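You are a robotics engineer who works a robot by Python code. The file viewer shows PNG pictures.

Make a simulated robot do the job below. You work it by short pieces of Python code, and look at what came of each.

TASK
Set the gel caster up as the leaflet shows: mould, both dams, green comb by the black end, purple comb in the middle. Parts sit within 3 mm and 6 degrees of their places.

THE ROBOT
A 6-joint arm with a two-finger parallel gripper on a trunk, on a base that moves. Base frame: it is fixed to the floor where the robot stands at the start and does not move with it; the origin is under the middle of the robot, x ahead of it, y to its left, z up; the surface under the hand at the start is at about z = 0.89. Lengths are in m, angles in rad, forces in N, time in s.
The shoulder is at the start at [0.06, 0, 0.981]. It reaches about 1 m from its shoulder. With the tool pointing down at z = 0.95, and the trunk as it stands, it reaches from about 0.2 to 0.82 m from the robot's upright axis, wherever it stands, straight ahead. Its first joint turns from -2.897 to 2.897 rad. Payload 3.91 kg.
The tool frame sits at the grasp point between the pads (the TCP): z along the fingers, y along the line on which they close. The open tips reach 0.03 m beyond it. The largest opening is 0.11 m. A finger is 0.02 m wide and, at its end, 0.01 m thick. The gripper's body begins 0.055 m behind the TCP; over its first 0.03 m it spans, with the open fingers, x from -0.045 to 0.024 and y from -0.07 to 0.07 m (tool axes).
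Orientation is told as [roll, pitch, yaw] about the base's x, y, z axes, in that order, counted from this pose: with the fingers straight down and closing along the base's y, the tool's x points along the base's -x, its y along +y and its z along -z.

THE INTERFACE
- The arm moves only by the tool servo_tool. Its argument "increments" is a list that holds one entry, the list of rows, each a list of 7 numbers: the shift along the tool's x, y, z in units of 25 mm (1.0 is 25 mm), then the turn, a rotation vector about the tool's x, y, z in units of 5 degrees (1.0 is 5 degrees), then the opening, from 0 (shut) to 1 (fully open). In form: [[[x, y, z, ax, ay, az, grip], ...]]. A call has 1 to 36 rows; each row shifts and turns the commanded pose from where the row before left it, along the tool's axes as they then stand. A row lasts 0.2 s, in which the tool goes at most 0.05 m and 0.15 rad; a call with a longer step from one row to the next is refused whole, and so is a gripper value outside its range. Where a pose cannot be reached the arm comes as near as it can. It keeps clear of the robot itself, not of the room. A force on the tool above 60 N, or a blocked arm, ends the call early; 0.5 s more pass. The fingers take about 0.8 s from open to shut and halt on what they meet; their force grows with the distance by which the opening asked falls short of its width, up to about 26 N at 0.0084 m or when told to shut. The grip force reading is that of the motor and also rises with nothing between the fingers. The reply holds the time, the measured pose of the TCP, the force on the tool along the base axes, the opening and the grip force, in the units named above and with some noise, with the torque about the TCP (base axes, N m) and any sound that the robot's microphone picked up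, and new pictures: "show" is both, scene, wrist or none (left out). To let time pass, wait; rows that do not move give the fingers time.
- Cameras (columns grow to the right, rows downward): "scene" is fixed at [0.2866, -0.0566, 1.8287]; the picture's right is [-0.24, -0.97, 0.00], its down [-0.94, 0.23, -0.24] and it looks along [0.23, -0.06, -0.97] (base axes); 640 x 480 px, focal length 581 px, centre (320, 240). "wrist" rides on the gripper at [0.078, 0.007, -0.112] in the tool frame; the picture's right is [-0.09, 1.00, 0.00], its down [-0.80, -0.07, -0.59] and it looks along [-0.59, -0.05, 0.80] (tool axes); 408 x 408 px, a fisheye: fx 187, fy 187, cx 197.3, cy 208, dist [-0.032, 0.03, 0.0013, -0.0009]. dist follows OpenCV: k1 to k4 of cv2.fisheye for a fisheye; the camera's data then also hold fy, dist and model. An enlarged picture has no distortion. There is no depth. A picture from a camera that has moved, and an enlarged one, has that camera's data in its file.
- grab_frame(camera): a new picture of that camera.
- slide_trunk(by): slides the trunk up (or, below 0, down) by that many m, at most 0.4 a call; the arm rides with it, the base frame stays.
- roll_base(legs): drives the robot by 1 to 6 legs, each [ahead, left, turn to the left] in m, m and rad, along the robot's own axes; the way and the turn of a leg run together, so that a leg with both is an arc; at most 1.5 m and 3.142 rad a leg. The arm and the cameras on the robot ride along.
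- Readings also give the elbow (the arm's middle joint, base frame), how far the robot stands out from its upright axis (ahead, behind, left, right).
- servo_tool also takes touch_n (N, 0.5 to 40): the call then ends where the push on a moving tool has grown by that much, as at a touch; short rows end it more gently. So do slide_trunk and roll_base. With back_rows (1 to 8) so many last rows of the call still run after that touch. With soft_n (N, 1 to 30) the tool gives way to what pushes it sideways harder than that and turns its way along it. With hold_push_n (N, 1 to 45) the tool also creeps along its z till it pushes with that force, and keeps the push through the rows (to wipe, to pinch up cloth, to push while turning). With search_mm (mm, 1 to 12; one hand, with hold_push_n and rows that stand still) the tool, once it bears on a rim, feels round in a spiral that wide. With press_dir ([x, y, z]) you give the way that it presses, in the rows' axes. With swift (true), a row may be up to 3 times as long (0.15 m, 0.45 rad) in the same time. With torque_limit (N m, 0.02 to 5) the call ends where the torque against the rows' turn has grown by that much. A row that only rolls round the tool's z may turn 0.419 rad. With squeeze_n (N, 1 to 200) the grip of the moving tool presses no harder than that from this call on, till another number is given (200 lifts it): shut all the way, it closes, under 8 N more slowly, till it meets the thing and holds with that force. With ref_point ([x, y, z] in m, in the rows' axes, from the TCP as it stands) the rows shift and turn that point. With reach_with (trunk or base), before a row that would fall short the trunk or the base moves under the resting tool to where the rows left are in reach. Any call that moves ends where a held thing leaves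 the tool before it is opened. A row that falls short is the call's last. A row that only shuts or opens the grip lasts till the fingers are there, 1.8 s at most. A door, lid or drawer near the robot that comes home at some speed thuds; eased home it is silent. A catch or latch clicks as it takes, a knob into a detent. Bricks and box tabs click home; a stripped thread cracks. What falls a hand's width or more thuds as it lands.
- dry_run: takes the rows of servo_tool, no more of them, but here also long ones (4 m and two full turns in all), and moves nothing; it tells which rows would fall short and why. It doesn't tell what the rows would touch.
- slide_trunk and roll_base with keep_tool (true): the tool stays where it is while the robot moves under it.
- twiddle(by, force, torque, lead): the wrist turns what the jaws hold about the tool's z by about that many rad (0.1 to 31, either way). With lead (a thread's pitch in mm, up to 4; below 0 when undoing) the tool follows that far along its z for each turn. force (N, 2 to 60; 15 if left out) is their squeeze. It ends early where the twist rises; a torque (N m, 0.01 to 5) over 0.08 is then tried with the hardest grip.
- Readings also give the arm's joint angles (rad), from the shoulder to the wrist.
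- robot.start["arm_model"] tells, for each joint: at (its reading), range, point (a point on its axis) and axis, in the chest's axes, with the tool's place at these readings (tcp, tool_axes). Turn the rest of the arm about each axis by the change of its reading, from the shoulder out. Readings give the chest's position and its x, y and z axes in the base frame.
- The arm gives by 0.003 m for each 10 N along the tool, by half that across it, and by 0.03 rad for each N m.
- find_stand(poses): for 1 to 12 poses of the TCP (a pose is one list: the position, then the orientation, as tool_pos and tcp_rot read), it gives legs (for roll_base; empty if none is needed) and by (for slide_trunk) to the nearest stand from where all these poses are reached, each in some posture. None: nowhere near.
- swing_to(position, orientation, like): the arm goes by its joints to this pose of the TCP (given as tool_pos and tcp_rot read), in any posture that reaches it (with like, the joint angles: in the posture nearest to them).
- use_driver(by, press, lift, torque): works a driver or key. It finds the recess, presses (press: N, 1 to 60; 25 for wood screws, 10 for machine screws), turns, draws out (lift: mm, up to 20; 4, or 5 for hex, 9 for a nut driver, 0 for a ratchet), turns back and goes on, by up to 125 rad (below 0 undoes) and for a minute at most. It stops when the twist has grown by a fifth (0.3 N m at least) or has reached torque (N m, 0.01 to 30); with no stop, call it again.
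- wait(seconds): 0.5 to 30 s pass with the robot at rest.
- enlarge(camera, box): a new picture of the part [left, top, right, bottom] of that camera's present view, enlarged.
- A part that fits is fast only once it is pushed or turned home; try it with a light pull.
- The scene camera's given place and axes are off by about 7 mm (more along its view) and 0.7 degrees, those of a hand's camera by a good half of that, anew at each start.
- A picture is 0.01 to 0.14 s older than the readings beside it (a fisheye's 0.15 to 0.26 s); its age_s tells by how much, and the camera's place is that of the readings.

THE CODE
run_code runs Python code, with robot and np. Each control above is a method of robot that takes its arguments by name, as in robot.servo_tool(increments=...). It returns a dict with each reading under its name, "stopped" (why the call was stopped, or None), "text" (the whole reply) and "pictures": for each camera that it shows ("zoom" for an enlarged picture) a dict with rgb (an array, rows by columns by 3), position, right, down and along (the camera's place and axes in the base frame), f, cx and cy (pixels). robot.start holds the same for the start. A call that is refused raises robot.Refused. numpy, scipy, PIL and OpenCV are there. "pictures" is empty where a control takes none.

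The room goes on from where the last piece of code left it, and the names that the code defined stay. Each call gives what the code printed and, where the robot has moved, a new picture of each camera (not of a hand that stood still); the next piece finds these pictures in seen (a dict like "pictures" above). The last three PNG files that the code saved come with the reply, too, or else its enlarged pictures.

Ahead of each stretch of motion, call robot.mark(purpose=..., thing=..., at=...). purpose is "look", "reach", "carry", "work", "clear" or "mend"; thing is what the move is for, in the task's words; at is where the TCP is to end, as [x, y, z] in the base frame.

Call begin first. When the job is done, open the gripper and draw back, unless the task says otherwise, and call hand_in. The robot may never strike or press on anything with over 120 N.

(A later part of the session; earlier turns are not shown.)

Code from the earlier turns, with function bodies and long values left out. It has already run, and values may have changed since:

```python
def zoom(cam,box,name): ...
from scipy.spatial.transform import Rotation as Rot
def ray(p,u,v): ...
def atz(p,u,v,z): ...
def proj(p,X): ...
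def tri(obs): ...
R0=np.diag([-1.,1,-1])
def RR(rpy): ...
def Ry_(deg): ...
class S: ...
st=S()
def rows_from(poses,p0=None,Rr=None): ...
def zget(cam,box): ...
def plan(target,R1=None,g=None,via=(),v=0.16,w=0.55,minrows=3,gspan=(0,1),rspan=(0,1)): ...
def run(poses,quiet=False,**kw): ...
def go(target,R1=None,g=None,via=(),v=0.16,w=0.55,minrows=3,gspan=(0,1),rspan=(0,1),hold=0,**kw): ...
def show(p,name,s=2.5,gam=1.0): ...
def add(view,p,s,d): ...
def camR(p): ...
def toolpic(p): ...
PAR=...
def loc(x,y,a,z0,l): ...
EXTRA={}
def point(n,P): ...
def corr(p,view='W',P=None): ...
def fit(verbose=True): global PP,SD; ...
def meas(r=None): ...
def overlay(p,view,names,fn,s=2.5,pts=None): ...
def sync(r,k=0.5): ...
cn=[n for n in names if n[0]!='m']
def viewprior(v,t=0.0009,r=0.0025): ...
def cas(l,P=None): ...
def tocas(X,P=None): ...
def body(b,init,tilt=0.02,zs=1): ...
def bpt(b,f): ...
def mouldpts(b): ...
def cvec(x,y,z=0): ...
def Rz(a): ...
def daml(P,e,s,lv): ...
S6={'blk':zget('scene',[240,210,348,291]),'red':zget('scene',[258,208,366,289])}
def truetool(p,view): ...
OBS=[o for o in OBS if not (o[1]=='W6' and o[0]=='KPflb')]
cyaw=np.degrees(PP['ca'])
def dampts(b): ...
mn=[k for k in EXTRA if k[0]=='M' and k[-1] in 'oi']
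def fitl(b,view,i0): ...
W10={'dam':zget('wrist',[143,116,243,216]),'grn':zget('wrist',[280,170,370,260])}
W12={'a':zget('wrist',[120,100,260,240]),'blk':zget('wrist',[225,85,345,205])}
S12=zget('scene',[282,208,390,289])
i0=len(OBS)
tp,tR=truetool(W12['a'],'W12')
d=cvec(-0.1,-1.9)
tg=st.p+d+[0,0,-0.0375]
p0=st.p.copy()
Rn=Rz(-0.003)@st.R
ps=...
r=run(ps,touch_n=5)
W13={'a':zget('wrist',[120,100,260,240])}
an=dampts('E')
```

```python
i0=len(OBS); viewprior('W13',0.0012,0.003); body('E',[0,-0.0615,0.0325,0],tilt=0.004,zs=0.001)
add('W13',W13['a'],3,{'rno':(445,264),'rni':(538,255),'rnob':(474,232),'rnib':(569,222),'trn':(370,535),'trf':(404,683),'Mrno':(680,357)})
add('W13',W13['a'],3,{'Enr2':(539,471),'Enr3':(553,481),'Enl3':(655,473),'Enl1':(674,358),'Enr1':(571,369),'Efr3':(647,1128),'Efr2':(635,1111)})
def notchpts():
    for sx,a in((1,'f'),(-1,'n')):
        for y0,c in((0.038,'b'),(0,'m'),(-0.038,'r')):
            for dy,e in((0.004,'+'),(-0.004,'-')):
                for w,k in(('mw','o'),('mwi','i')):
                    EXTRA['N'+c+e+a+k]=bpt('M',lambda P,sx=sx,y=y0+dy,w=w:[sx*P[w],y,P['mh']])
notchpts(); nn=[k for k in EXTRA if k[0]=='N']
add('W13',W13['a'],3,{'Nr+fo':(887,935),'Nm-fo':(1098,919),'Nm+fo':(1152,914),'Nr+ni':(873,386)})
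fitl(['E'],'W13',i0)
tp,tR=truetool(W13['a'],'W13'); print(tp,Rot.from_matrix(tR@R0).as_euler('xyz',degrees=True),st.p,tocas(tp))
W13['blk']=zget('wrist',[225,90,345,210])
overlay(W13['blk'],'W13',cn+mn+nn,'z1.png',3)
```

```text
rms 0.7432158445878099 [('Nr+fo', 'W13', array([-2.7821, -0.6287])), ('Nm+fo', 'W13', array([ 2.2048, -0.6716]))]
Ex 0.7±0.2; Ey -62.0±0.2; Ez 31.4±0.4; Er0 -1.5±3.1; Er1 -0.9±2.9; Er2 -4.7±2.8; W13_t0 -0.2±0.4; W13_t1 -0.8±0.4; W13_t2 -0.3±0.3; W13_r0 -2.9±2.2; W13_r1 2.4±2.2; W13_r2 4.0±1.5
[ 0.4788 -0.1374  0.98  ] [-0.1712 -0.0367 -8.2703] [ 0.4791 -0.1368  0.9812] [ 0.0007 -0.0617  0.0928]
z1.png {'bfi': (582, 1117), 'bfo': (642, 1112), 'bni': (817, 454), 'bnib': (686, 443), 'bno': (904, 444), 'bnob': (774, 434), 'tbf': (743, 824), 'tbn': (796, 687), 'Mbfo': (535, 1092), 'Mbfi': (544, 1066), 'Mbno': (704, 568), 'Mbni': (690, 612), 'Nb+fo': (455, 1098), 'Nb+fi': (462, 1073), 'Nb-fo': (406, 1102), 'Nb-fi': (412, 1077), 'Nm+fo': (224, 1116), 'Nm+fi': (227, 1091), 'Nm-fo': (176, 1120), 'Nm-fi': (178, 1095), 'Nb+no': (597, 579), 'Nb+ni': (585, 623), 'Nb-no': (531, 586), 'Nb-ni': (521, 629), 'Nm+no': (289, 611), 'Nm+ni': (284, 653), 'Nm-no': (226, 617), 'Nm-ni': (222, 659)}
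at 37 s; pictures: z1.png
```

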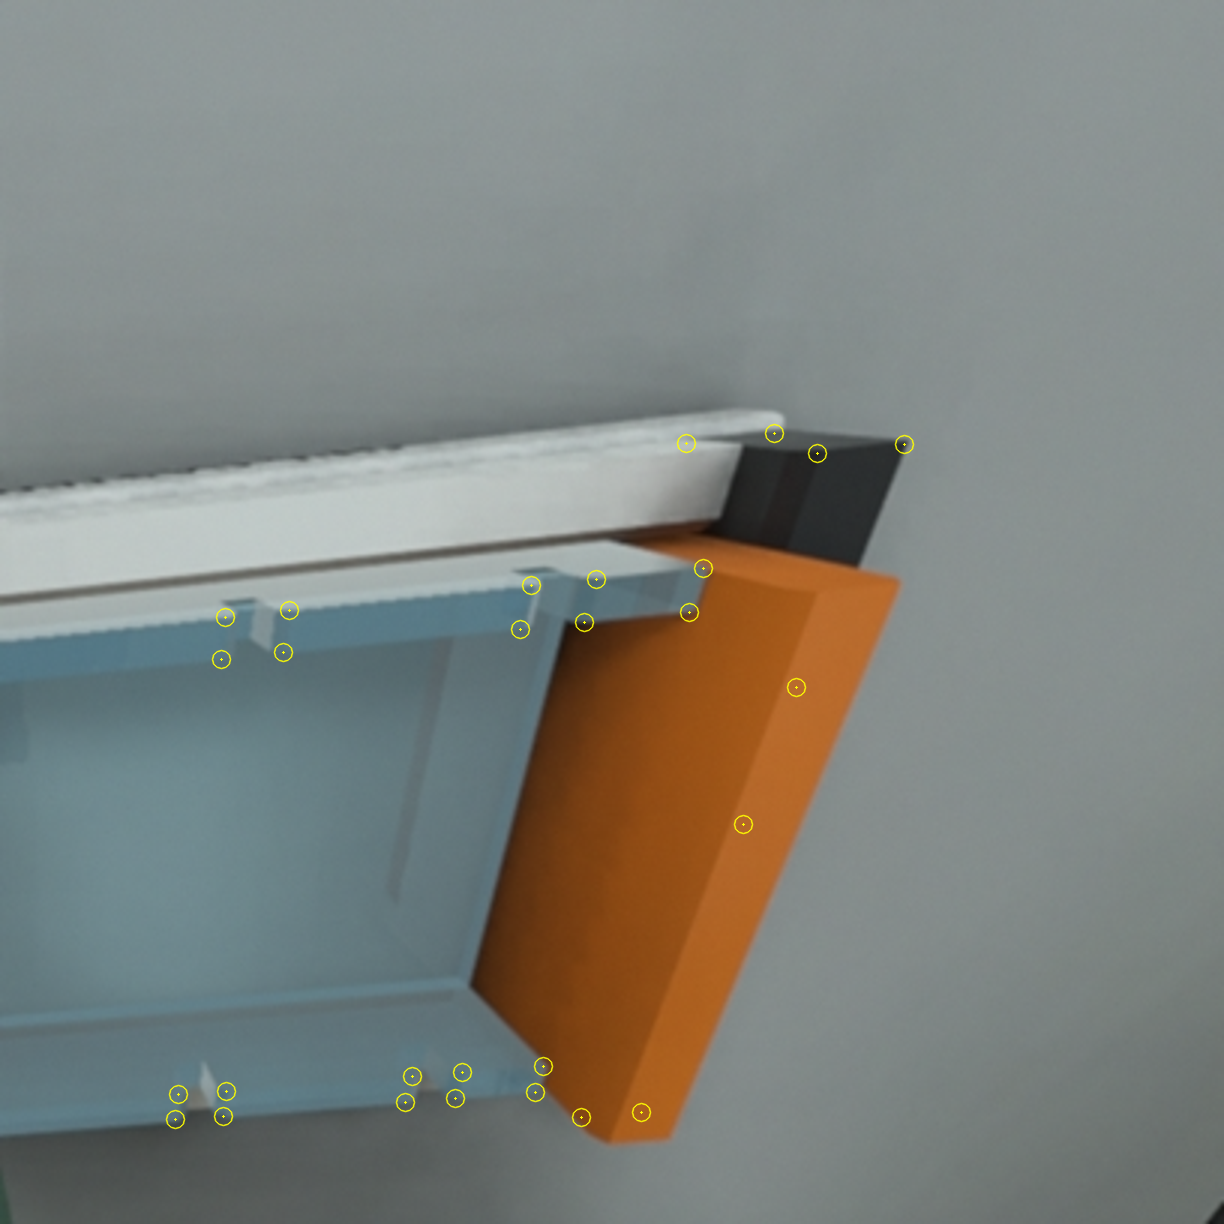

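```python
st.p=tp.copy()
d=cvec(-0.6,0.8); p0=st.p.copy(); Rn=Rz(0.003)@st.R
robot.mark(purpose='carry',thing='second dam',at=list(map(float,p0+d+[0,0,-0.02])))
ps=[(p0+d*0.7+[0,0,-0.001],Rn,0)]+[(p0+d+[0,0,-z/1000],Rn,0) for z in (3.5,7,10.5,14,17,19,20.3,21.3)]
r=run(ps,touch_n=6); meas(r)
W14={'a':zget('wrist',[120,100,260,240])}
body('E',[0,-0.0615,0.012,0],tilt=0.004,zs=0.002); PP.update({k:PAR[k][0] for k in PAR if k[0]=='E'})
overlay(W14['a'],'W14',cn+mn+an,'z1.png',3)
```

```text
t 39.5 stop stopped in row 9: the force on the tool changed by as much as was asked; the commanded pose now lies on the row's line, as far along as the tool got pos [ 0.4789 -0.1376  0.961 ] err mm [ 0.5498 -1.0285  2.2629] rpy deg [-0.11  0.   -8.37] F [-0.2, 0.5, -1.2] T [0.04, -0.02, 0.06] w 0.0113 gf 16.7
t: 39.5
tool_pos: [0.4789, -0.1376, 0.961]
tcp_rot: [-0.002, 0.0, -0.146]
wrist_force: [-0.2, 0.5, -1.2]
wrist_torque: [0.04, -0.02, 0.06]
grip_width: 0.0113
grasp_force: 16.7
joint angles: [0.168, 0.461, 0.0, 1.63, -0.002, 1.049, -0.023]
elbow: [0.2052, -0.0243, 1.3875]
joints allow a turn about the tool's z of: [2.967, -2.967]
trunk travel left (down, up): [-0.397, 0.143]
robot x, y, heading: [0.0025, -0.0027, 0.002]
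stands out: [0.538, 0.28, 0.28, 0.28]
chest position: [0.0005, 0.0002, 0.9805]
chest axes: [[1.0, -0.0001, -0.0009], [0.0001, 1.0, 0.0002], [0.0009, -0.0002, 1.0]]
stopped in row 9: the force on the tool changed by as much as was asked; the commanded pose now lies on the row's line, as far along as the tool got
cam-derived TCP [ 0.4778 -0.1372  0.9613] rpy deg [-0.2  -0.06 -8.31] err mm [-1.1  0.4  0.3]
z1.png {'rfi': (639, 1070), 'rfo': (567, 1076), 'rni': (521, 296), 'rnib': (557, 256), 'rno': (418, 307), 'rnob': (452, 268), 'trf': (383, 743), 'trn': (345, 588), 'Mrfo': (738, 1034), 'Mrfi': (735, 1003), 'Mrno': (679, 411), 'Mrni': (684, 464), 'Efl1': (728, 915), 'Efl2': (736, 1103), 'Efl3': (725, 1123), 'Efr1': (649, 921), 'Efr2': (641, 1110), 'Efr3': (652, 1128), 'Enl1': (677, 359), 'Enl2': (673, 462), 'Enl3': (657, 474), 'Enr1': (575, 370), 'Enr2': (543, 475), 'Enr3': (556, 484)}
at 40 s; pictures: scene, wrist, z1.png
```

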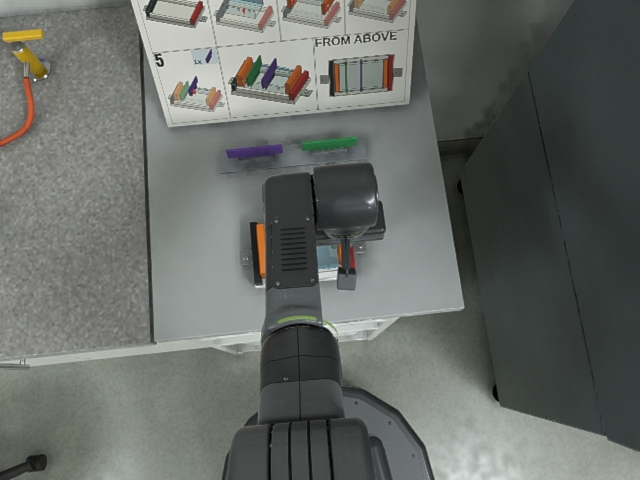

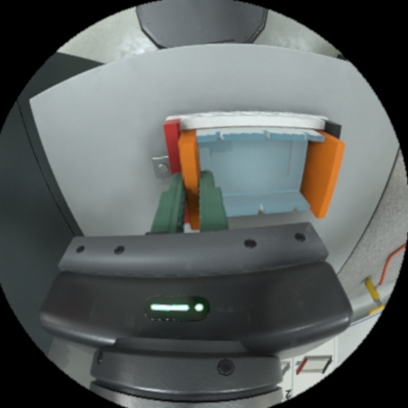

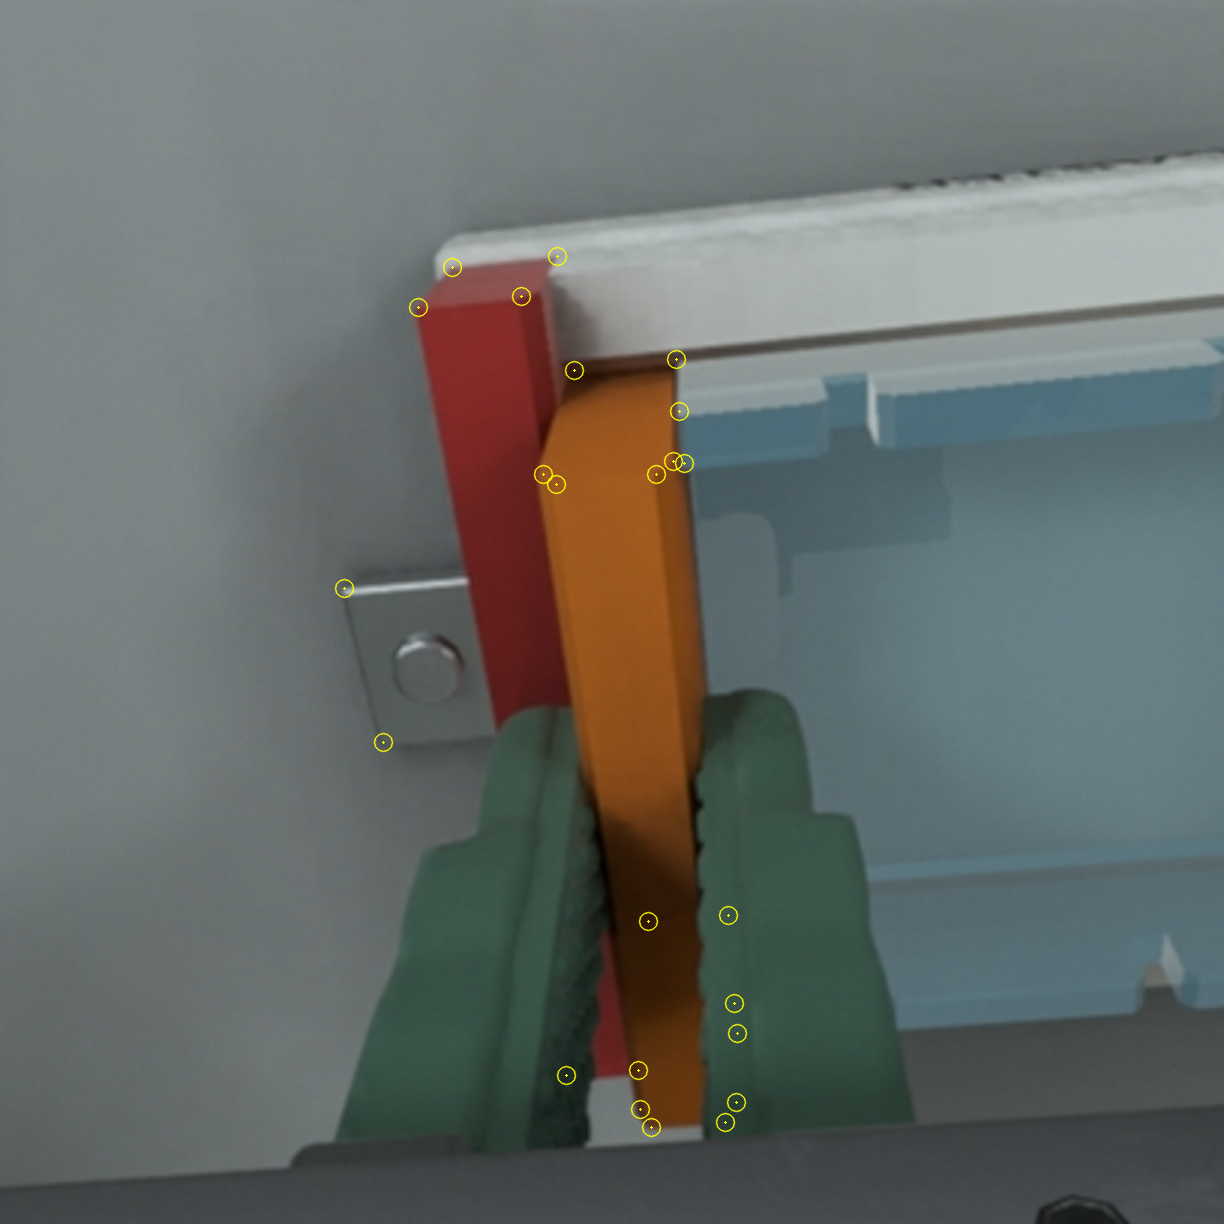

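```python
i0=len(OBS); viewprior('W14',0.0012,0.003)
add('W14',W14['a'],3,{'rno':(415,311),'rni':(518,300),'rnob':(450,270),'rnib':(555,259),'trn':(343,588),'trf':(380,746),'Mrno':(677,415)})
add('W14',W14['a'],3,{'Enr2':(539,471),'Enr3':(553,481),'Enl3':(655,473),'Efr3':(647,1128),'Efr2':(635,1111)})
fitl(['E'],'W14',i0); tp,tR=truetool(W14['a'],'W14'); print(tp,Rot.from_matrix(tR@R0).as_euler('xyz',degrees=True))
t=corr(toolpic(W10['dam']),'T')
for q in [(738,594),(800,584),(850,600),(880,660),(895,735),(958,742),(1020,905)]:
    o,d=ray(t,q[0]/2.5,q[1]/2.5); print('finger',q,((o+d*(0.0097-o[0])/d[0])*1000).round(1))
sp=corr(robot.start['pictures']['scene'],'S')
a=atz(sp,168,127,PP['z0']);b=atz(sp,409,104,PP['z0']);print('leaflet foot',a,b)
n1=np.cross(ray(sp,168,127)[1],ray(sp,131,0)[1]);n2=np.cross(ray(sp,409,104)[1],ray(sp,416,0)[1]);u=np.cross(n1,n2);u/=np.linalg.norm(u);print('leaflet up',u)
print('notch floor',tocas(tri([(corr(S6['red'],'S'),823/2,728/2),(corr(W13['a'],'W13'),851/3,322/3)])[0]),tocas(tri([(corr(S6['red'],'S'),858/2,724/2),(corr(W13['a'],'W13'),811/3,326/3)])[0]))
```

```text
rms 0.4260569636268387 []
Ex -0.7±0.4; Ey -61.5±0.3; Ez 12.4±0.7; Er0 -0.1±4.0; Er1 0.4±3.9; Er2 -4.9±3.3; W14_t0 -0.3±0.4; W14_t1 0.3±0.4; W14_t2 -0.3±0.6; W14_r0 -0.2±2.4; W14_r1 -0.6±2.4; W14_r2 0.9±2.2
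[ 0.4776 -0.1369  0.961 ] [-0.2067 -0.0962 -8.2561]
finger (738, 594) [ 9.7 20.1 29.4]
finger (800, 584) [ 9.7 25.6 30.4]
finger (850, 600) [ 9.7 29.4 26.3]
finger (880, 660) [ 9.7 30.1 14.7]
finger (895, 735) [ 9.7 29.3  2.4]
finger (958, 742) [ 9.7 33.6  0.7]
finger (1020, 905) [  9.7  33.4 -20.3]
leaflet foot [0.7604 0.0981 0.8873] [ 0.6994 -0.3194  0.8873]
leaflet up [-0.4965  0.0736 -0.8649]
notch floor [-0.0397 -0.0358  0.0354] [-0.04   -0.0404  0.0372]
at 40 s; pictures: none, as the robot has not moved
```

```python
st.p=tp.copy(); st.R=RR(np.radians([-0.08,-0.04,-8.3]))
robot.mark(purpose='clear',thing='second dam',at=[float(st.p[0]),float(st.p[1]),0.99])
r=run([(st.p,st.R,0.24)])
KG=np.array([PP['KGx'],PP['KGy'],0.9525])
robot.mark(purpose='reach',thing='green comb',at=list(map(float,KG)))
r=go([KG[0],KG[1],0.982],Ry_(np.degrees(PP['KGa'])),g=0.26,via=[st.p+[0.001,0,0.03],[0.515,-0.142,1.003],[0.615,-0.157,1.002]],rspan=(0.17,0.95),gspan=(0.12,0.8),v=0.12,w=0.6)
meas(r)
W15={'a':zget('wrist',[135,108,250,223])}
kg=[k for k in EXTRA if k[:2]=='KG']
overlay(W15['a'],'W15',kg,'z1.png',3)
```

```text
t 40.3 stop None pos [ 0.4781 -0.1386  0.9604] err mm [ 0.4965 -1.7422 -0.5802] rpy deg [-0.11  0.11 -8.37] F [0.1, -0.8, 0.2] T [0.0, 0.0, -0.01] w 0.0265 gf 0.1
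   mean force: [0.73, 1.29, 0.51]
t 44.3 stop None pos [ 0.646  -0.1604  0.9833] err mm [-0.2851  0.9996  1.3   ] rpy deg [-0.11  0.   81.99] F [0.1, -0.6, 0.2] T [0.02, 0.01, 0.03] w 0.0292 gf 0.1
cam-derived TCP [ 0.6473 -0.1617  0.9824] rpy deg [-0.23 -0.03 81.91] err mm [ 1.  -0.3  0.4]
z1.png {'KGflt': (703, 1136), 'KGflb': (697, 994), 'KGfrt': (670, 1139), 'KGfrb': (668, 996), 'KGnlt': (612, 251), 'KGnlb': (617, 192), 'KGnrt': (567, 256), 'KGnrb': (579, 196)}
at 44 s; pictures: scene, wrist, z1.png
```

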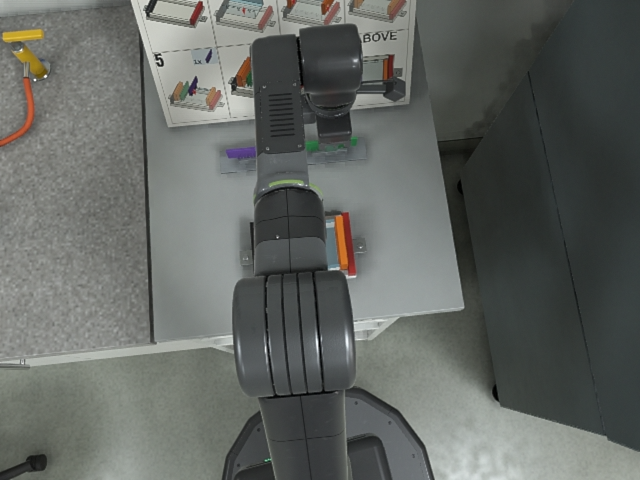

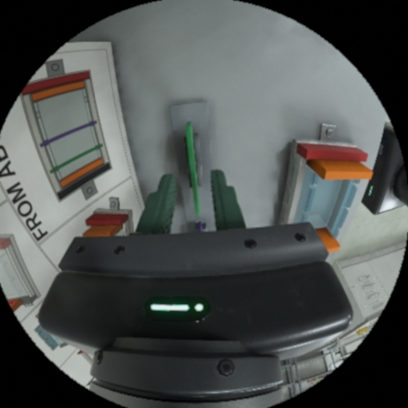

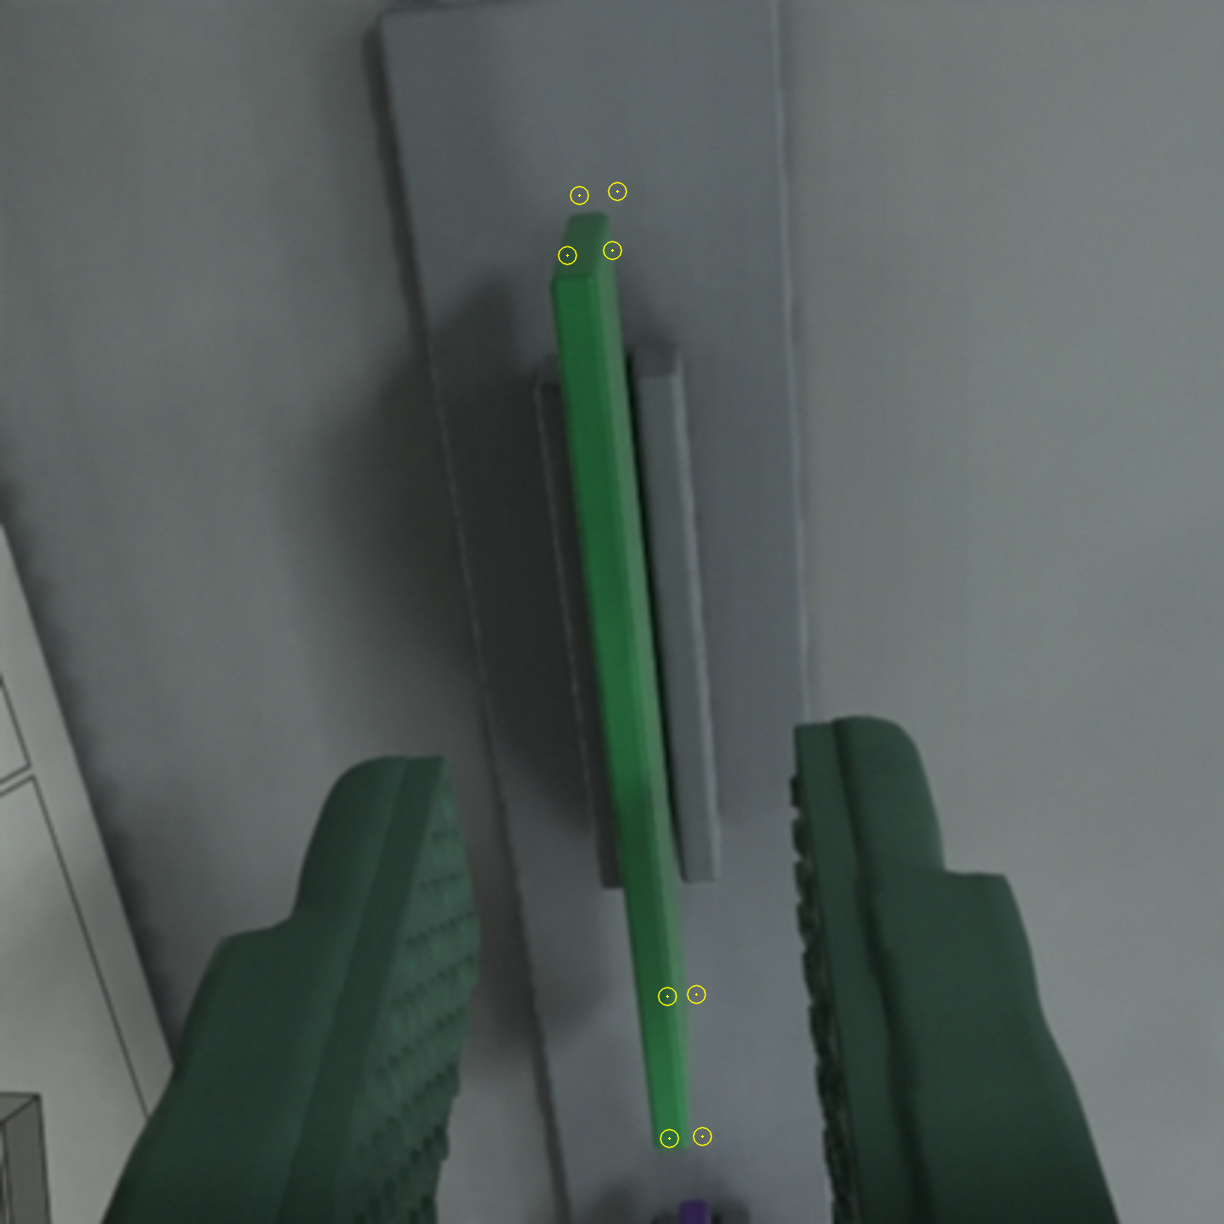

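```python
i0=len(OBS); viewprior('W15',0.002,0.003)
add('W15',W15['a'],3,{'KGnrt':(551,278),'KGnlt':(597,274),'KGnrb':(569,215),'KGnlb':(607,211),'KGfrt':(655,1149),'KGflt':(689,1147)})
fitl([],'W15',i0); tp,tR=truetool(W15['a'],'W15'); print(tp,Rot.from_matrix(tR@R0).as_euler('xyz',degrees=True),KG,np.degrees(PP['KGa']))
q=corr(W15['a'],'W15'); sl=(atz(q,609.5/3,378/3,PP['z0']+0.016)+atz(q,661/3,884/3,PP['z0']+0.016))/2; print('slot centre',sl)
assert np.linalg.norm((tp-KG)[:2])<0.004
st.p=tp.copy(); st.R=RR(np.radians([-0.08,0,81.92]))
robot.mark(purpose='reach',thing='green comb',at=list(map(float,KG)))
r=go(KG,Ry_(np.degrees(PP['KGa'])),g=0.15,v=0.05); meas(r)
W16={'a':zget('wrist',[130,110,255,235])}
overlay(W16['a'],'W16',kg,'z1.png',3)
```

```text
rms 0.5317096546414757 []
W15_t0 -1.9±0.5; W15_t1 -1.4±0.4; W15_t2 0.3±0.4; W15_r0 -0.4±2.5; W15_r1 -2.1±2.8; W15_r2 2.9±1.7
[ 0.6454 -0.1631  0.9828] [-0.3472 -0.0211 82.0805] [ 0.6463 -0.1614  0.9525] 81.92064901798175
slot centre [ 0.6466 -0.1606  0.9033]
t 45.5 stop None pos [ 0.6488 -0.1614  0.9514] err mm [ 2.5149 -0.0004 -1.1   ] rpy deg [ 0.11  0.   81.99] F [0.7, -0.2, 1.0] T [0.02, 0.02, 0.01] w 0.0162 gf 0.1
cam-derived TCP [ 0.6487 -0.1612  0.9515] rpy deg [ 0.08 -0.07 82.01] err mm [ 2.4  0.2 -1. ]
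z1.png {'KGflt': (710, 1202), 'KGflb': (701, 1033), 'KGfrt': (676, 1204), 'KGfrb': (671, 1035), 'KGnlt': (617, 288), 'KGnlb': (620, 211), 'KGnrt': (567, 293), 'KGnrb': (579, 216)}
at 46 s; pictures: scene, wrist, z1.png
```

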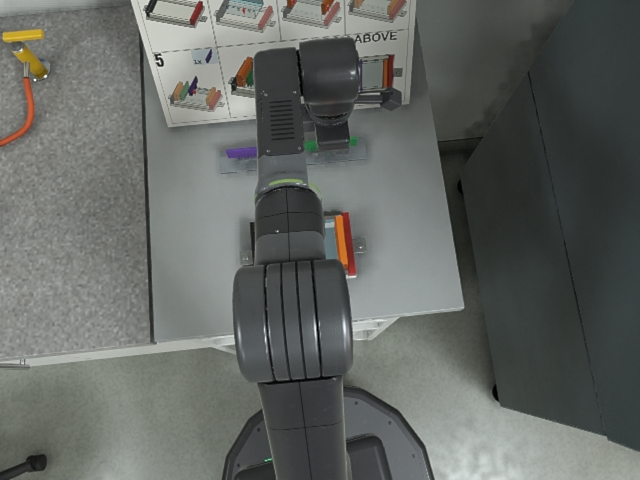

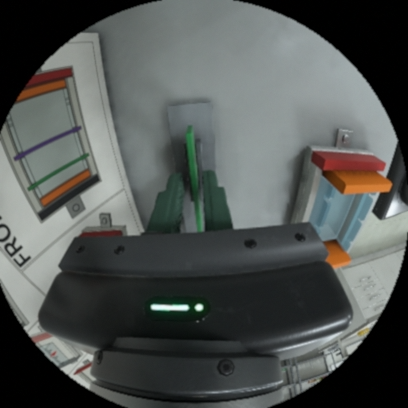

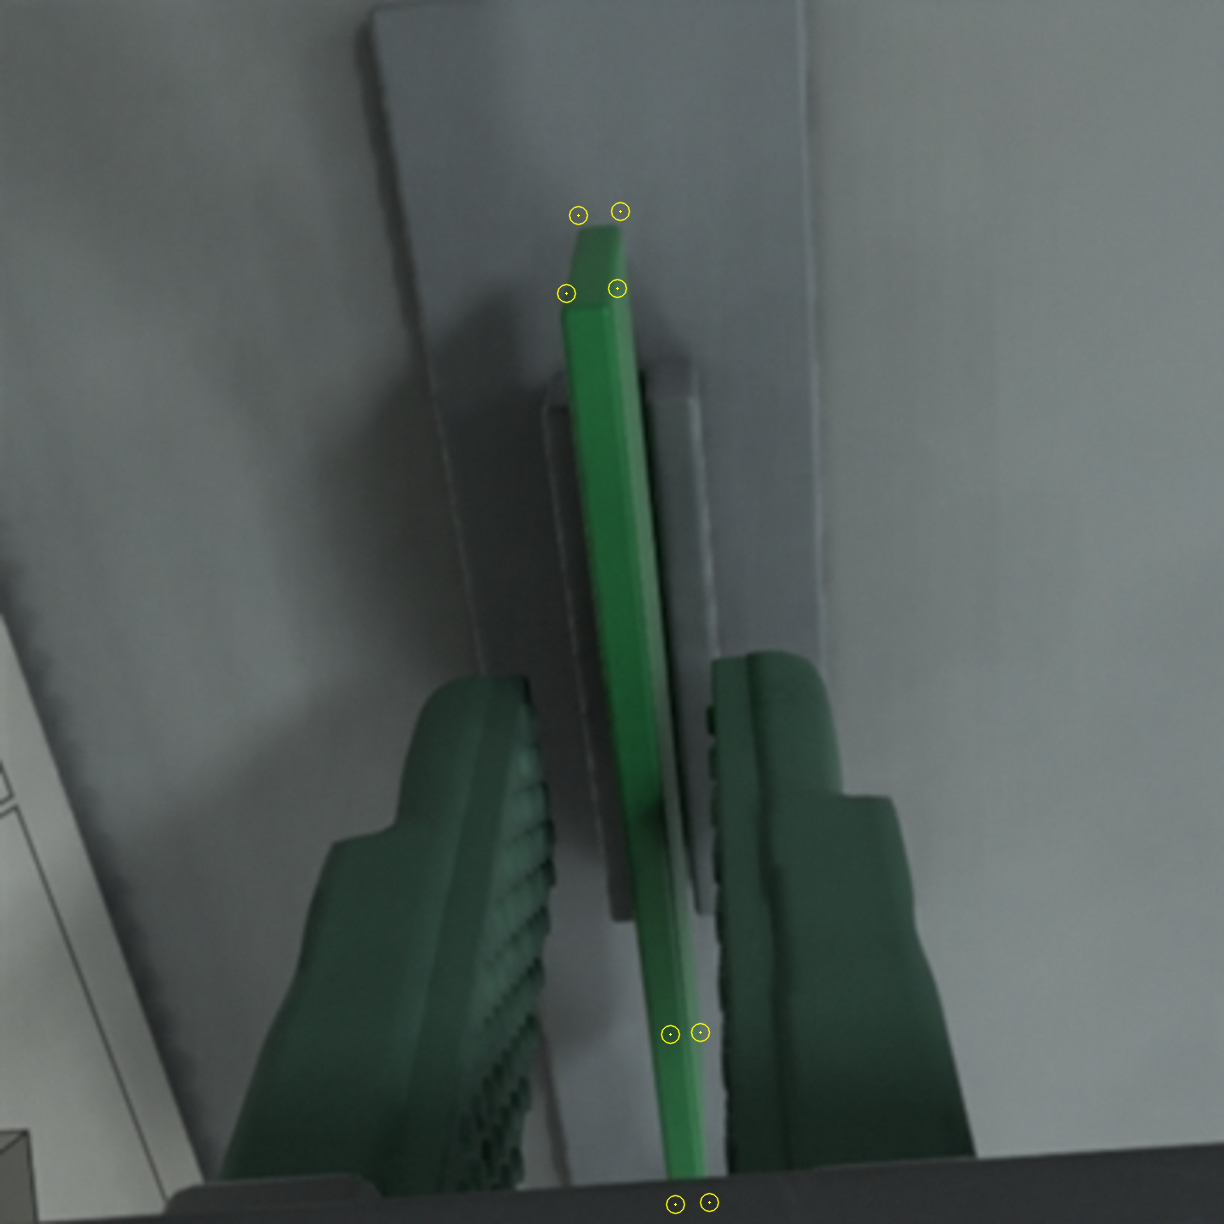

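```python
i0=len(OBS); viewprior('W16',0.002,0.003)
add('W16',W16['a'],3,{'KGnrt':(561,309),'KGnlt':(612,304),'KGnrb':(579,229),'KGnlb':(620,225)})
fitl([],'W16',i0); tp,tR=truetool(W16['a'],'W16'); print(tp,KG)
e=st.R.T@(KG-tp); print('tool-frame offset mm',e*1000)
st.p=tp.copy(); q=st.p+st.R@np.array([0,e[1]*0.85,0])
r=run([(q,st.R,0.15),(q,st.R,0.0)],squeeze_n=18); meas(r)
W17={'a':zget('wrist',[130,110,255,235])}
overlay(W17['a'],'W17',kg,'z1.png',3)
```

```text
rms 0.7009363320862547 []
W16_t0 -0.9±0.4; W16_t1 -0.7±0.5; W16_t2 -0.5±1.7; W16_r0 -1.2±2.6; W16_r1 -3.1±3.0; W16_r2 0.0±3.0
[ 0.6481 -0.1621  0.951 ] [ 0.6463 -0.1614  0.9525]
tool-frame offset mm [-0.3983  1.9143 -1.4511]
t 47.0 stop None pos [ 0.647  -0.1613  0.9511] err mm [0.4866 0.5343 0.0511] rpy deg [ 0.34 -0.06 81.93] F [0.1, -0.2, 0.1] T [0.01, 0.03, -0.01] w 0.0029 gf 25.7
cam-derived TCP [ 0.6485 -0.1615  0.951 ] rpy deg [ 0.27 -0.07 81.88] err mm [ 2.   0.3 -0. ]
z1.png {'KGflt': (709, 1208), 'KGflb': (700, 1037), 'KGfrt': (675, 1210), 'KGfrb': (669, 1040), 'KGnlt': (613, 295), 'KGnlb': (616, 217), 'KGnrt': (563, 300), 'KGnrb': (575, 221)}
at 47 s; pictures: scene, wrist, z1.png
```

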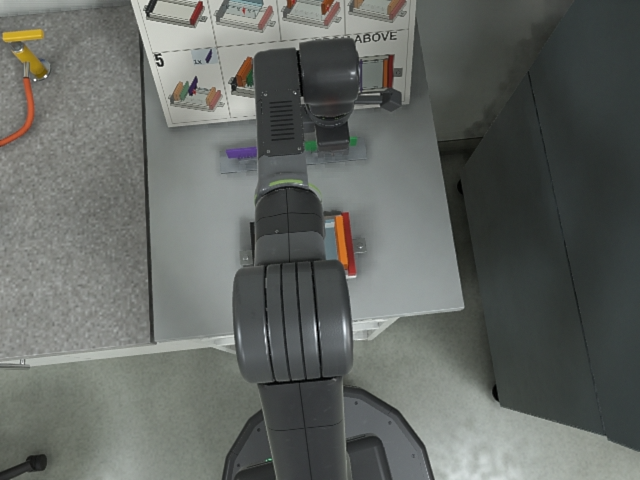

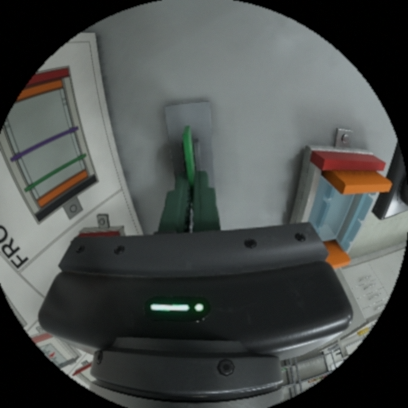

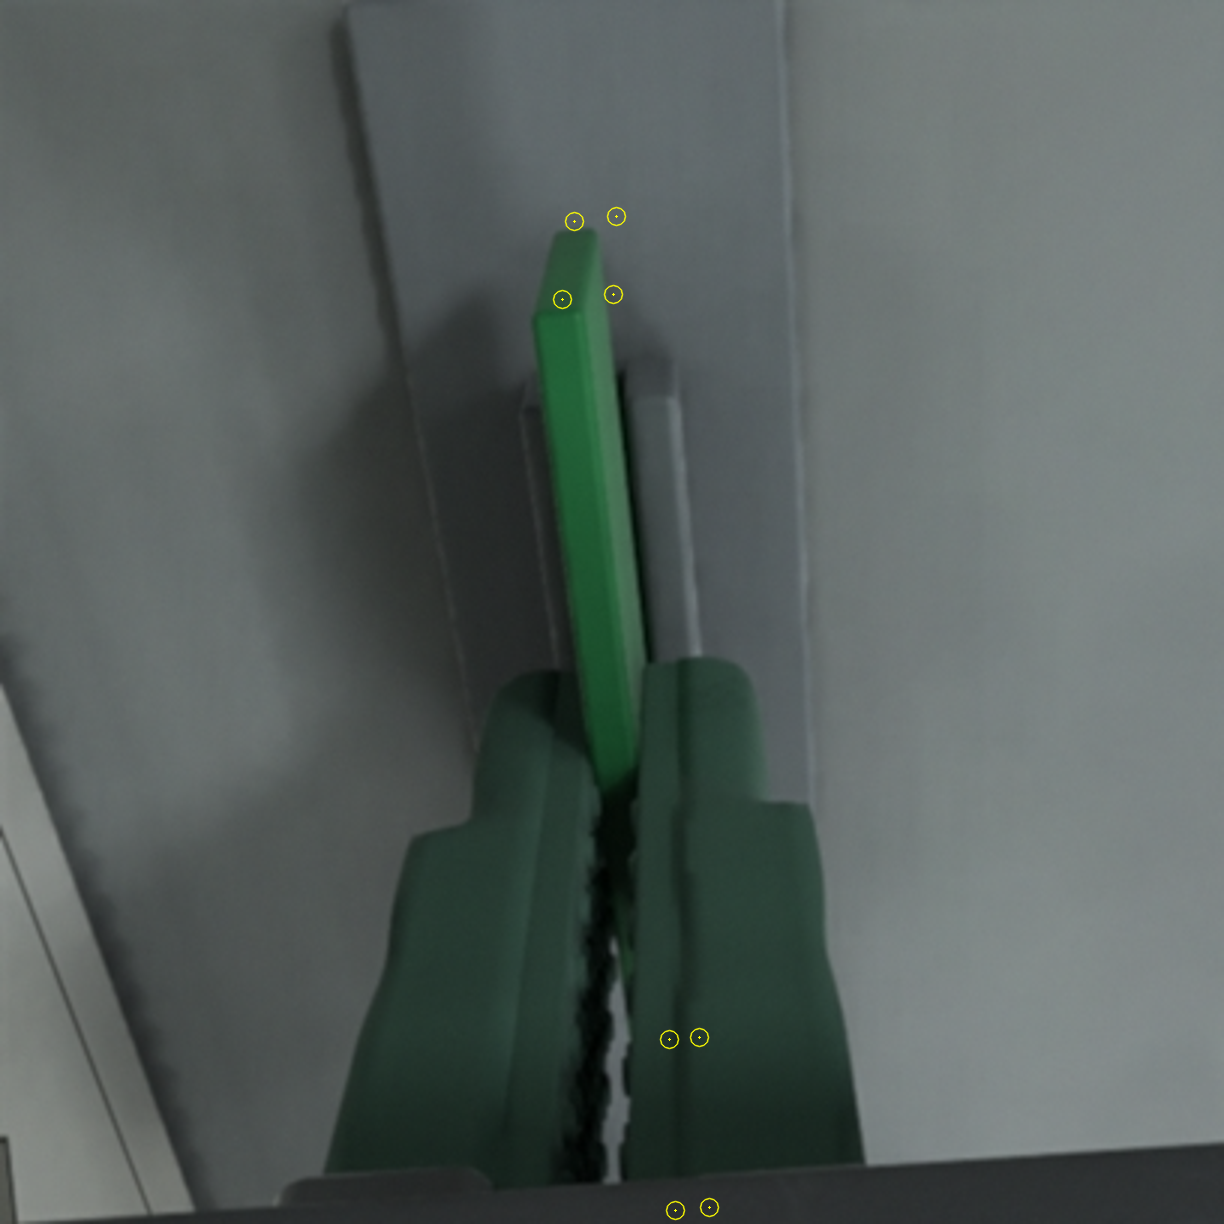

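```python
st.R=RR(np.radians([0.12,-0.03,81.92]))
tg=cas([-0.0008,0.038,0]); tg[2]=0.981
robot.mark(purpose='carry',thing='green comb',at=[float(tg[0]),float(tg[1]),0.966])
r=go(tg,Ry_(cyaw),via=[st.p+[0,0,0.025],[0.637,-0.154,1.008],[0.60,-0.125,1.024],[0.52,-0.061,1.024],[tg[0]+0.001,tg[1]-0.001,1.002]],rspan=(0.14,0.86),v=0.10,w=0.6); meas(r)
W18={'a':zget('wrist',[120,100,260,240]),'red':zget('wrist',[55,100,175,220])}
S18=zget('scene',[240,210,348,291])
def combpts(b):
    for e in 'fn':
        for s in 'lr':
            for lv in 'tb': EXTRA[b+e+s+lv]=bpt(b,lambda P,e=e,s=s,lv=lv:[(1 if e=='f' else -1)*P['kL'],(1 if s=='l' else -1)*P['kT'],P['kH']-P['kB'] if lv=='t' else 0])
    PP.update({k:PAR[k][0] for k in PAR if k not in PP}); return [b+e+s+lv for e in 'fn' for s in 'lr' for lv in 'tb']
body('I',[0,0.038,0.051,0],tilt=0.005,zs=0.0015); an=combpts('I'); no=[k for k in nn if k[-1]=='o']
overlay(W18['a'],'W18',cn+mn+an+no,'z1.png',3);overlay(W18['red'],'W18',cn+mn+no,'z2.png');overlay(S18,'S',an+no,'z3.png',2)
```

```text
t 51.3 stop None pos [ 0.4918 -0.0368  0.9811] err mm [0.4305 1.7072 0.1   ] rpy deg [-0.11  0.11 -7.68] F [0.1, -1.1, 0.0] T [0.02, -0.02, -0.02] w 0.003 gf 15.5
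cam-derived TCP [ 0.4912 -0.0363  0.9812] rpy deg [-0.13  0.04 -7.72] err mm [-0.2  2.2  0.2]
z1.png {'bfi': (885, 975), 'bfo': (953, 970), 'bni': (885, 239), 'bnib': (849, 213), 'bno': (980, 230), 'bnob': (946, 203), 'tbf': (1082, 635), 'tbn': (1095, 482), 'Mbfo': (788, 949), 'Mbfi': (786, 920), 'Mrfo': (42, 1001), 'Mrfi': (29, 973), 'Mbno': (759, 368), 'Mbni': (761, 416), 'Iflt': (687, 1175), 'Iflb': (687, 1028), 'Ifrt': (658, 1176), 'Ifrb': (661, 1030), 'Inlt': (596, 404), 'Inlb': (612, 334), 'Inrt': (554, 408), 'Inrb': (577, 337), 'Nb+fo': (697, 955), 'Nb-fo': (642, 959), 'Nm+fo': (436, 973), 'Nm-fo': (382, 977), 'Nr+fo': (181, 991), 'Nr-fo': (127, 995), 'Nb+no': (641, 379), 'Nb-no': (569, 386), 'Nm+no': (302, 410), 'Nm-no': (232, 417)}
z2.png {'rfi': (629, 954), 'rfo': (582, 957), 'rni': (381, 448), 'rnib': (475, 418), 'rno': (317, 455), 'rnob': (408, 424), 'trf': (472, 734), 'trn': (418, 630), 'Mrfo': (662, 928), 'Mrfi': (653, 908), 'Mrno': (477, 523), 'Mrni': (493, 556), 'Nm+fo': (957, 908), 'Nm-fo': (916, 911), 'Nr+fo': (766, 921), 'Nr-fo': (726, 924), 'Nm+no': (856, 488), 'Nm-no': (804, 493), 'Nr+no': (610, 511), 'Nr-no': (559, 515)}
z3.png {'Iflt': (384, 52), 'Iflb': (402, 114), 'Ifrt': (412, 49), 'Ifrb': (430, 111), 'Inlt': (447, 748), 'Inlb': (464, 789), 'Inrt': (476, 745), 'Inrb': (492, 786), 'Nb+fo': (396, 183), 'Nb-fo': (455, 177), 'Nm+fo': (679, 154), 'Nm-fo': (738, 148), 'Nr+fo': (961, 125), 'Nr-fo': (1020, 118), 'Nb+no': (447, 754), 'Nb-no': (508, 748), 'Nm+no': (736, 724), 'Nm-no': (797, 717), 'Nr+no': (1024, 693), 'Nr-no': (1084, 687)}
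at 51 s; pictures: scene, wrist, z1.png, z2.png, z3.png
```

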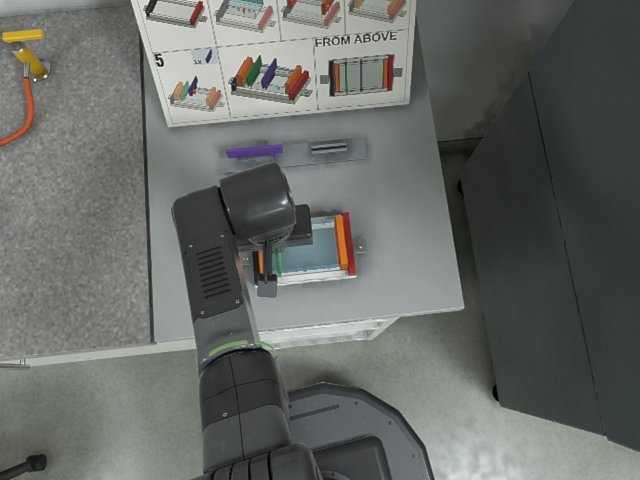

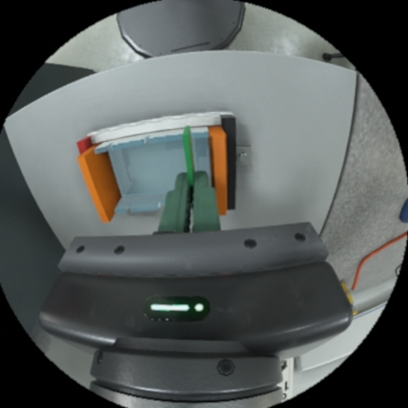

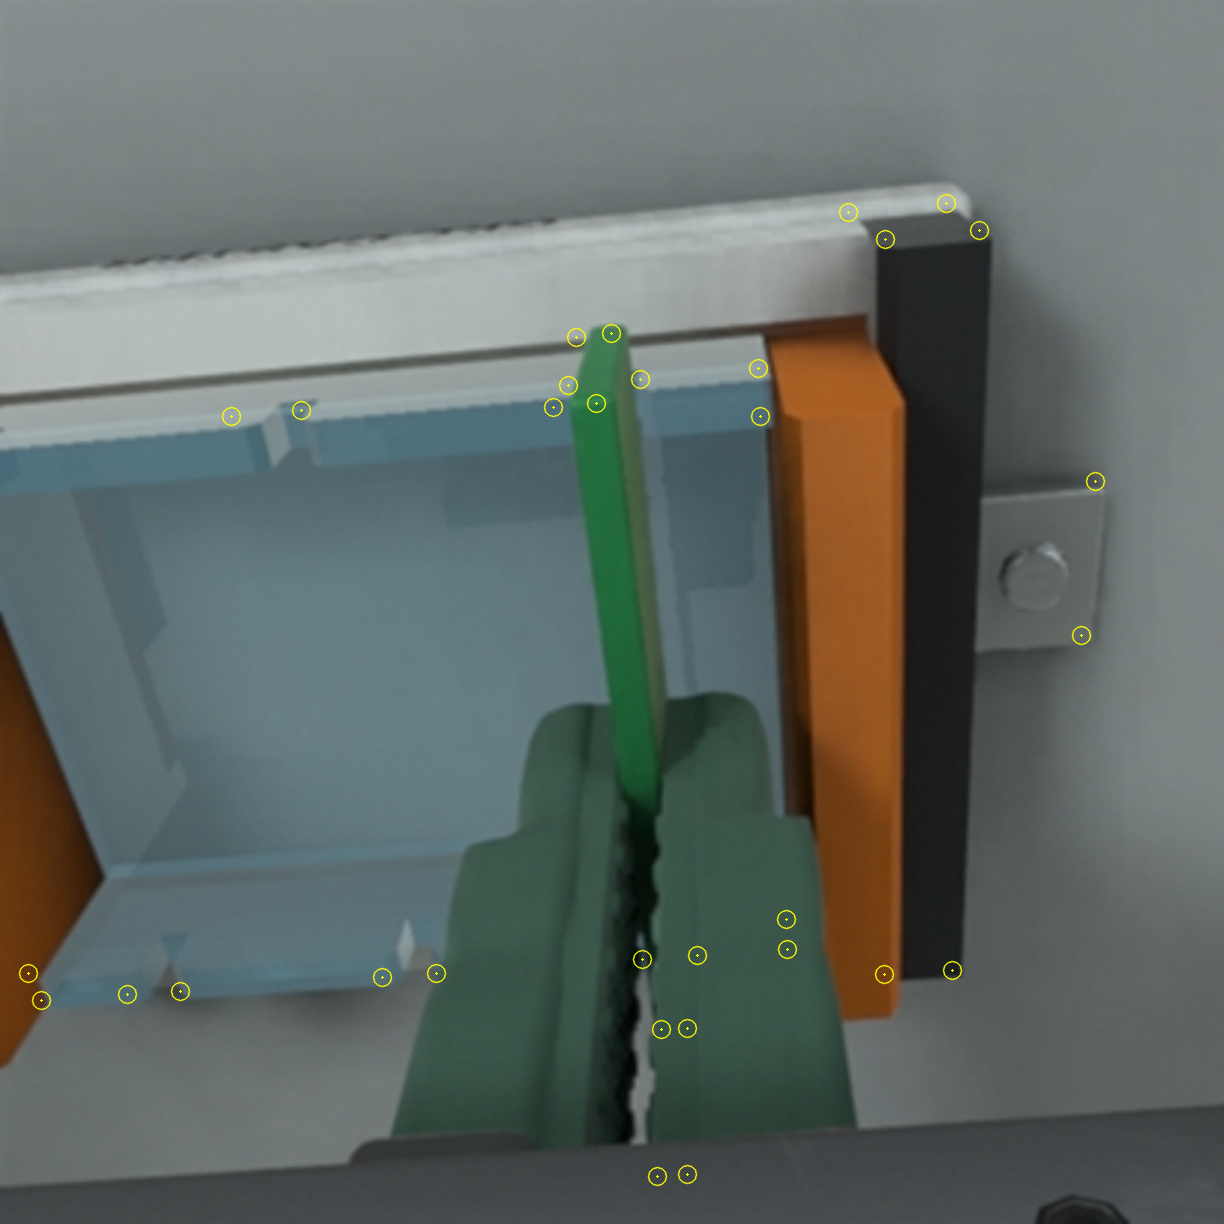

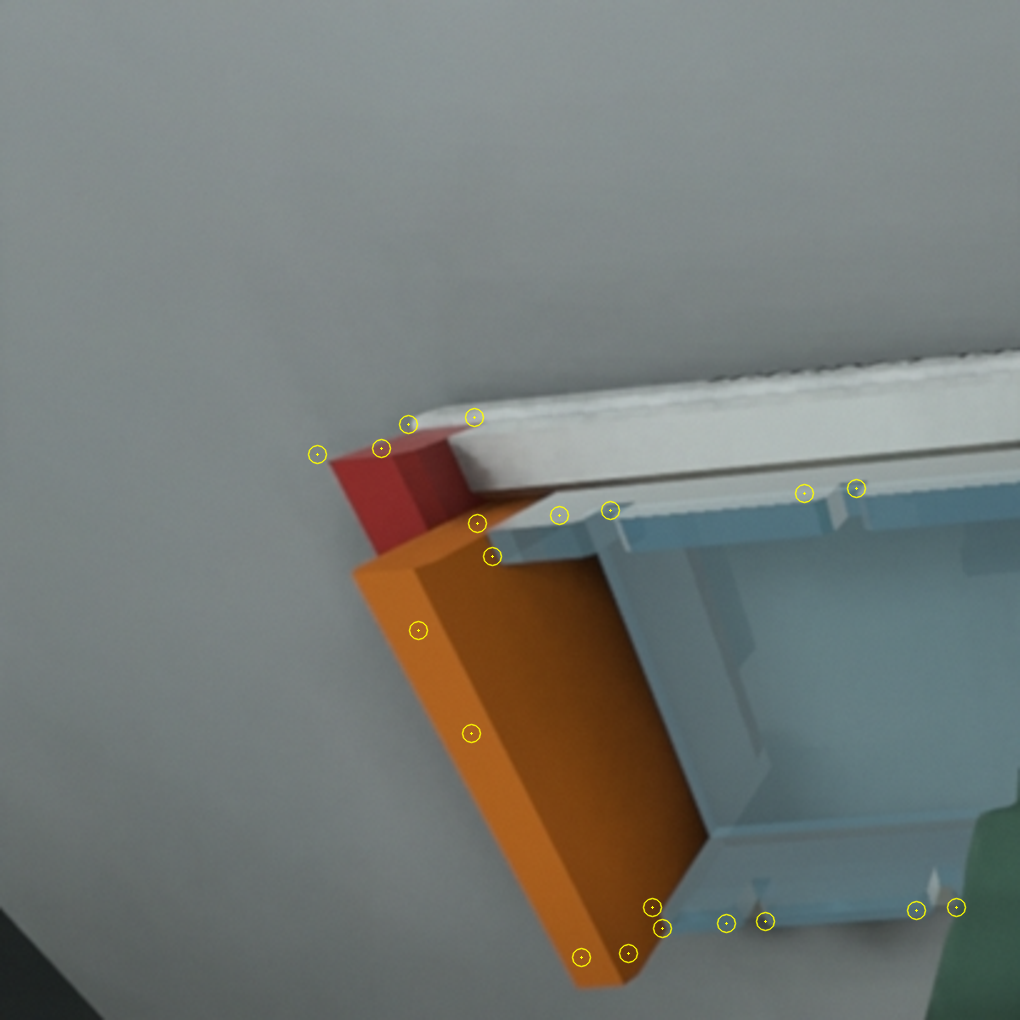

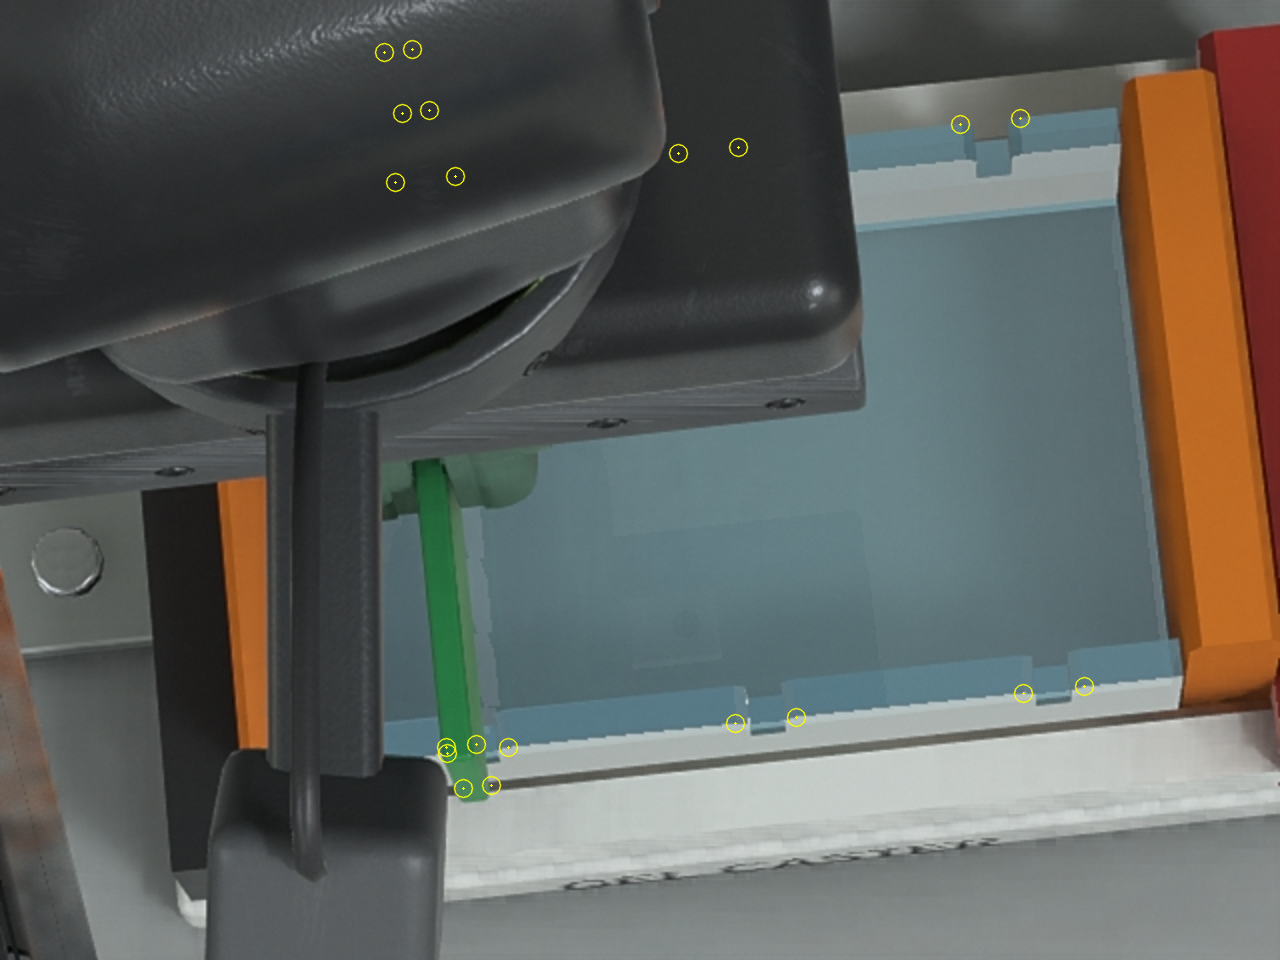

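```python
i0=len(OBS); viewprior('W18',0.0012,0.003); PAR['Ir2']=(0.003,0.004)
add('W18',W18['a'],3,{'bno':(991,240),'bni':(896,249),'bnob':(956,212),'bnib':(859,222),'tbn':(1105,489),'tbf':(1092,642),'Mbno':(770,377),'Mbni':(772,425),'bfo':(962,976)})
add('W18',W18['red'],2.5,{'rno':(328,461),'rni':(392,455),'rnob':(418,431),'Mrno':(488,530),'Mrni':(503,563)})
add('W18',W18['a'],3,{'Inrt':(570,406),'Inlt':(613,402),'Inrb':(592,327),'Inlb':(627,323)})
add('S',S18,2,{'Inlb':(461,803),'Inrb':(490,800),'Inrt':(472,758)})
fitl(['I'],'W18',i0)
tp,tR=truetool(W18['a'],'W18'); print(tp,Rot.from_matrix(tR@R0).as_euler('xyz',degrees=True),st.p,tocas(tp))
```

```text
rms 0.5590976311456839 []
Ix -2.1±0.2; Iy 38.6±0.2; Iz 51.7±1.0; Ir0 -0.2±3.4; Ir1 11.8±4.5; Ir2 2.8±4.0; W18_t0 -1.4±0.3; W18_t1 -0.6±0.3; W18_t2 -0.4±0.2; W18_r0 -2.5±1.8; W18_r1 -1.4±1.8; W18_r2 -0.5±0.8
[ 0.4899 -0.0372  0.9809] [-0.2633 -0.0584 -7.7557] [ 0.4914 -0.0385  0.981 ] [-0.0024  0.039   0.0936]
at 51 s; pictures: none, as the robot has not moved
```

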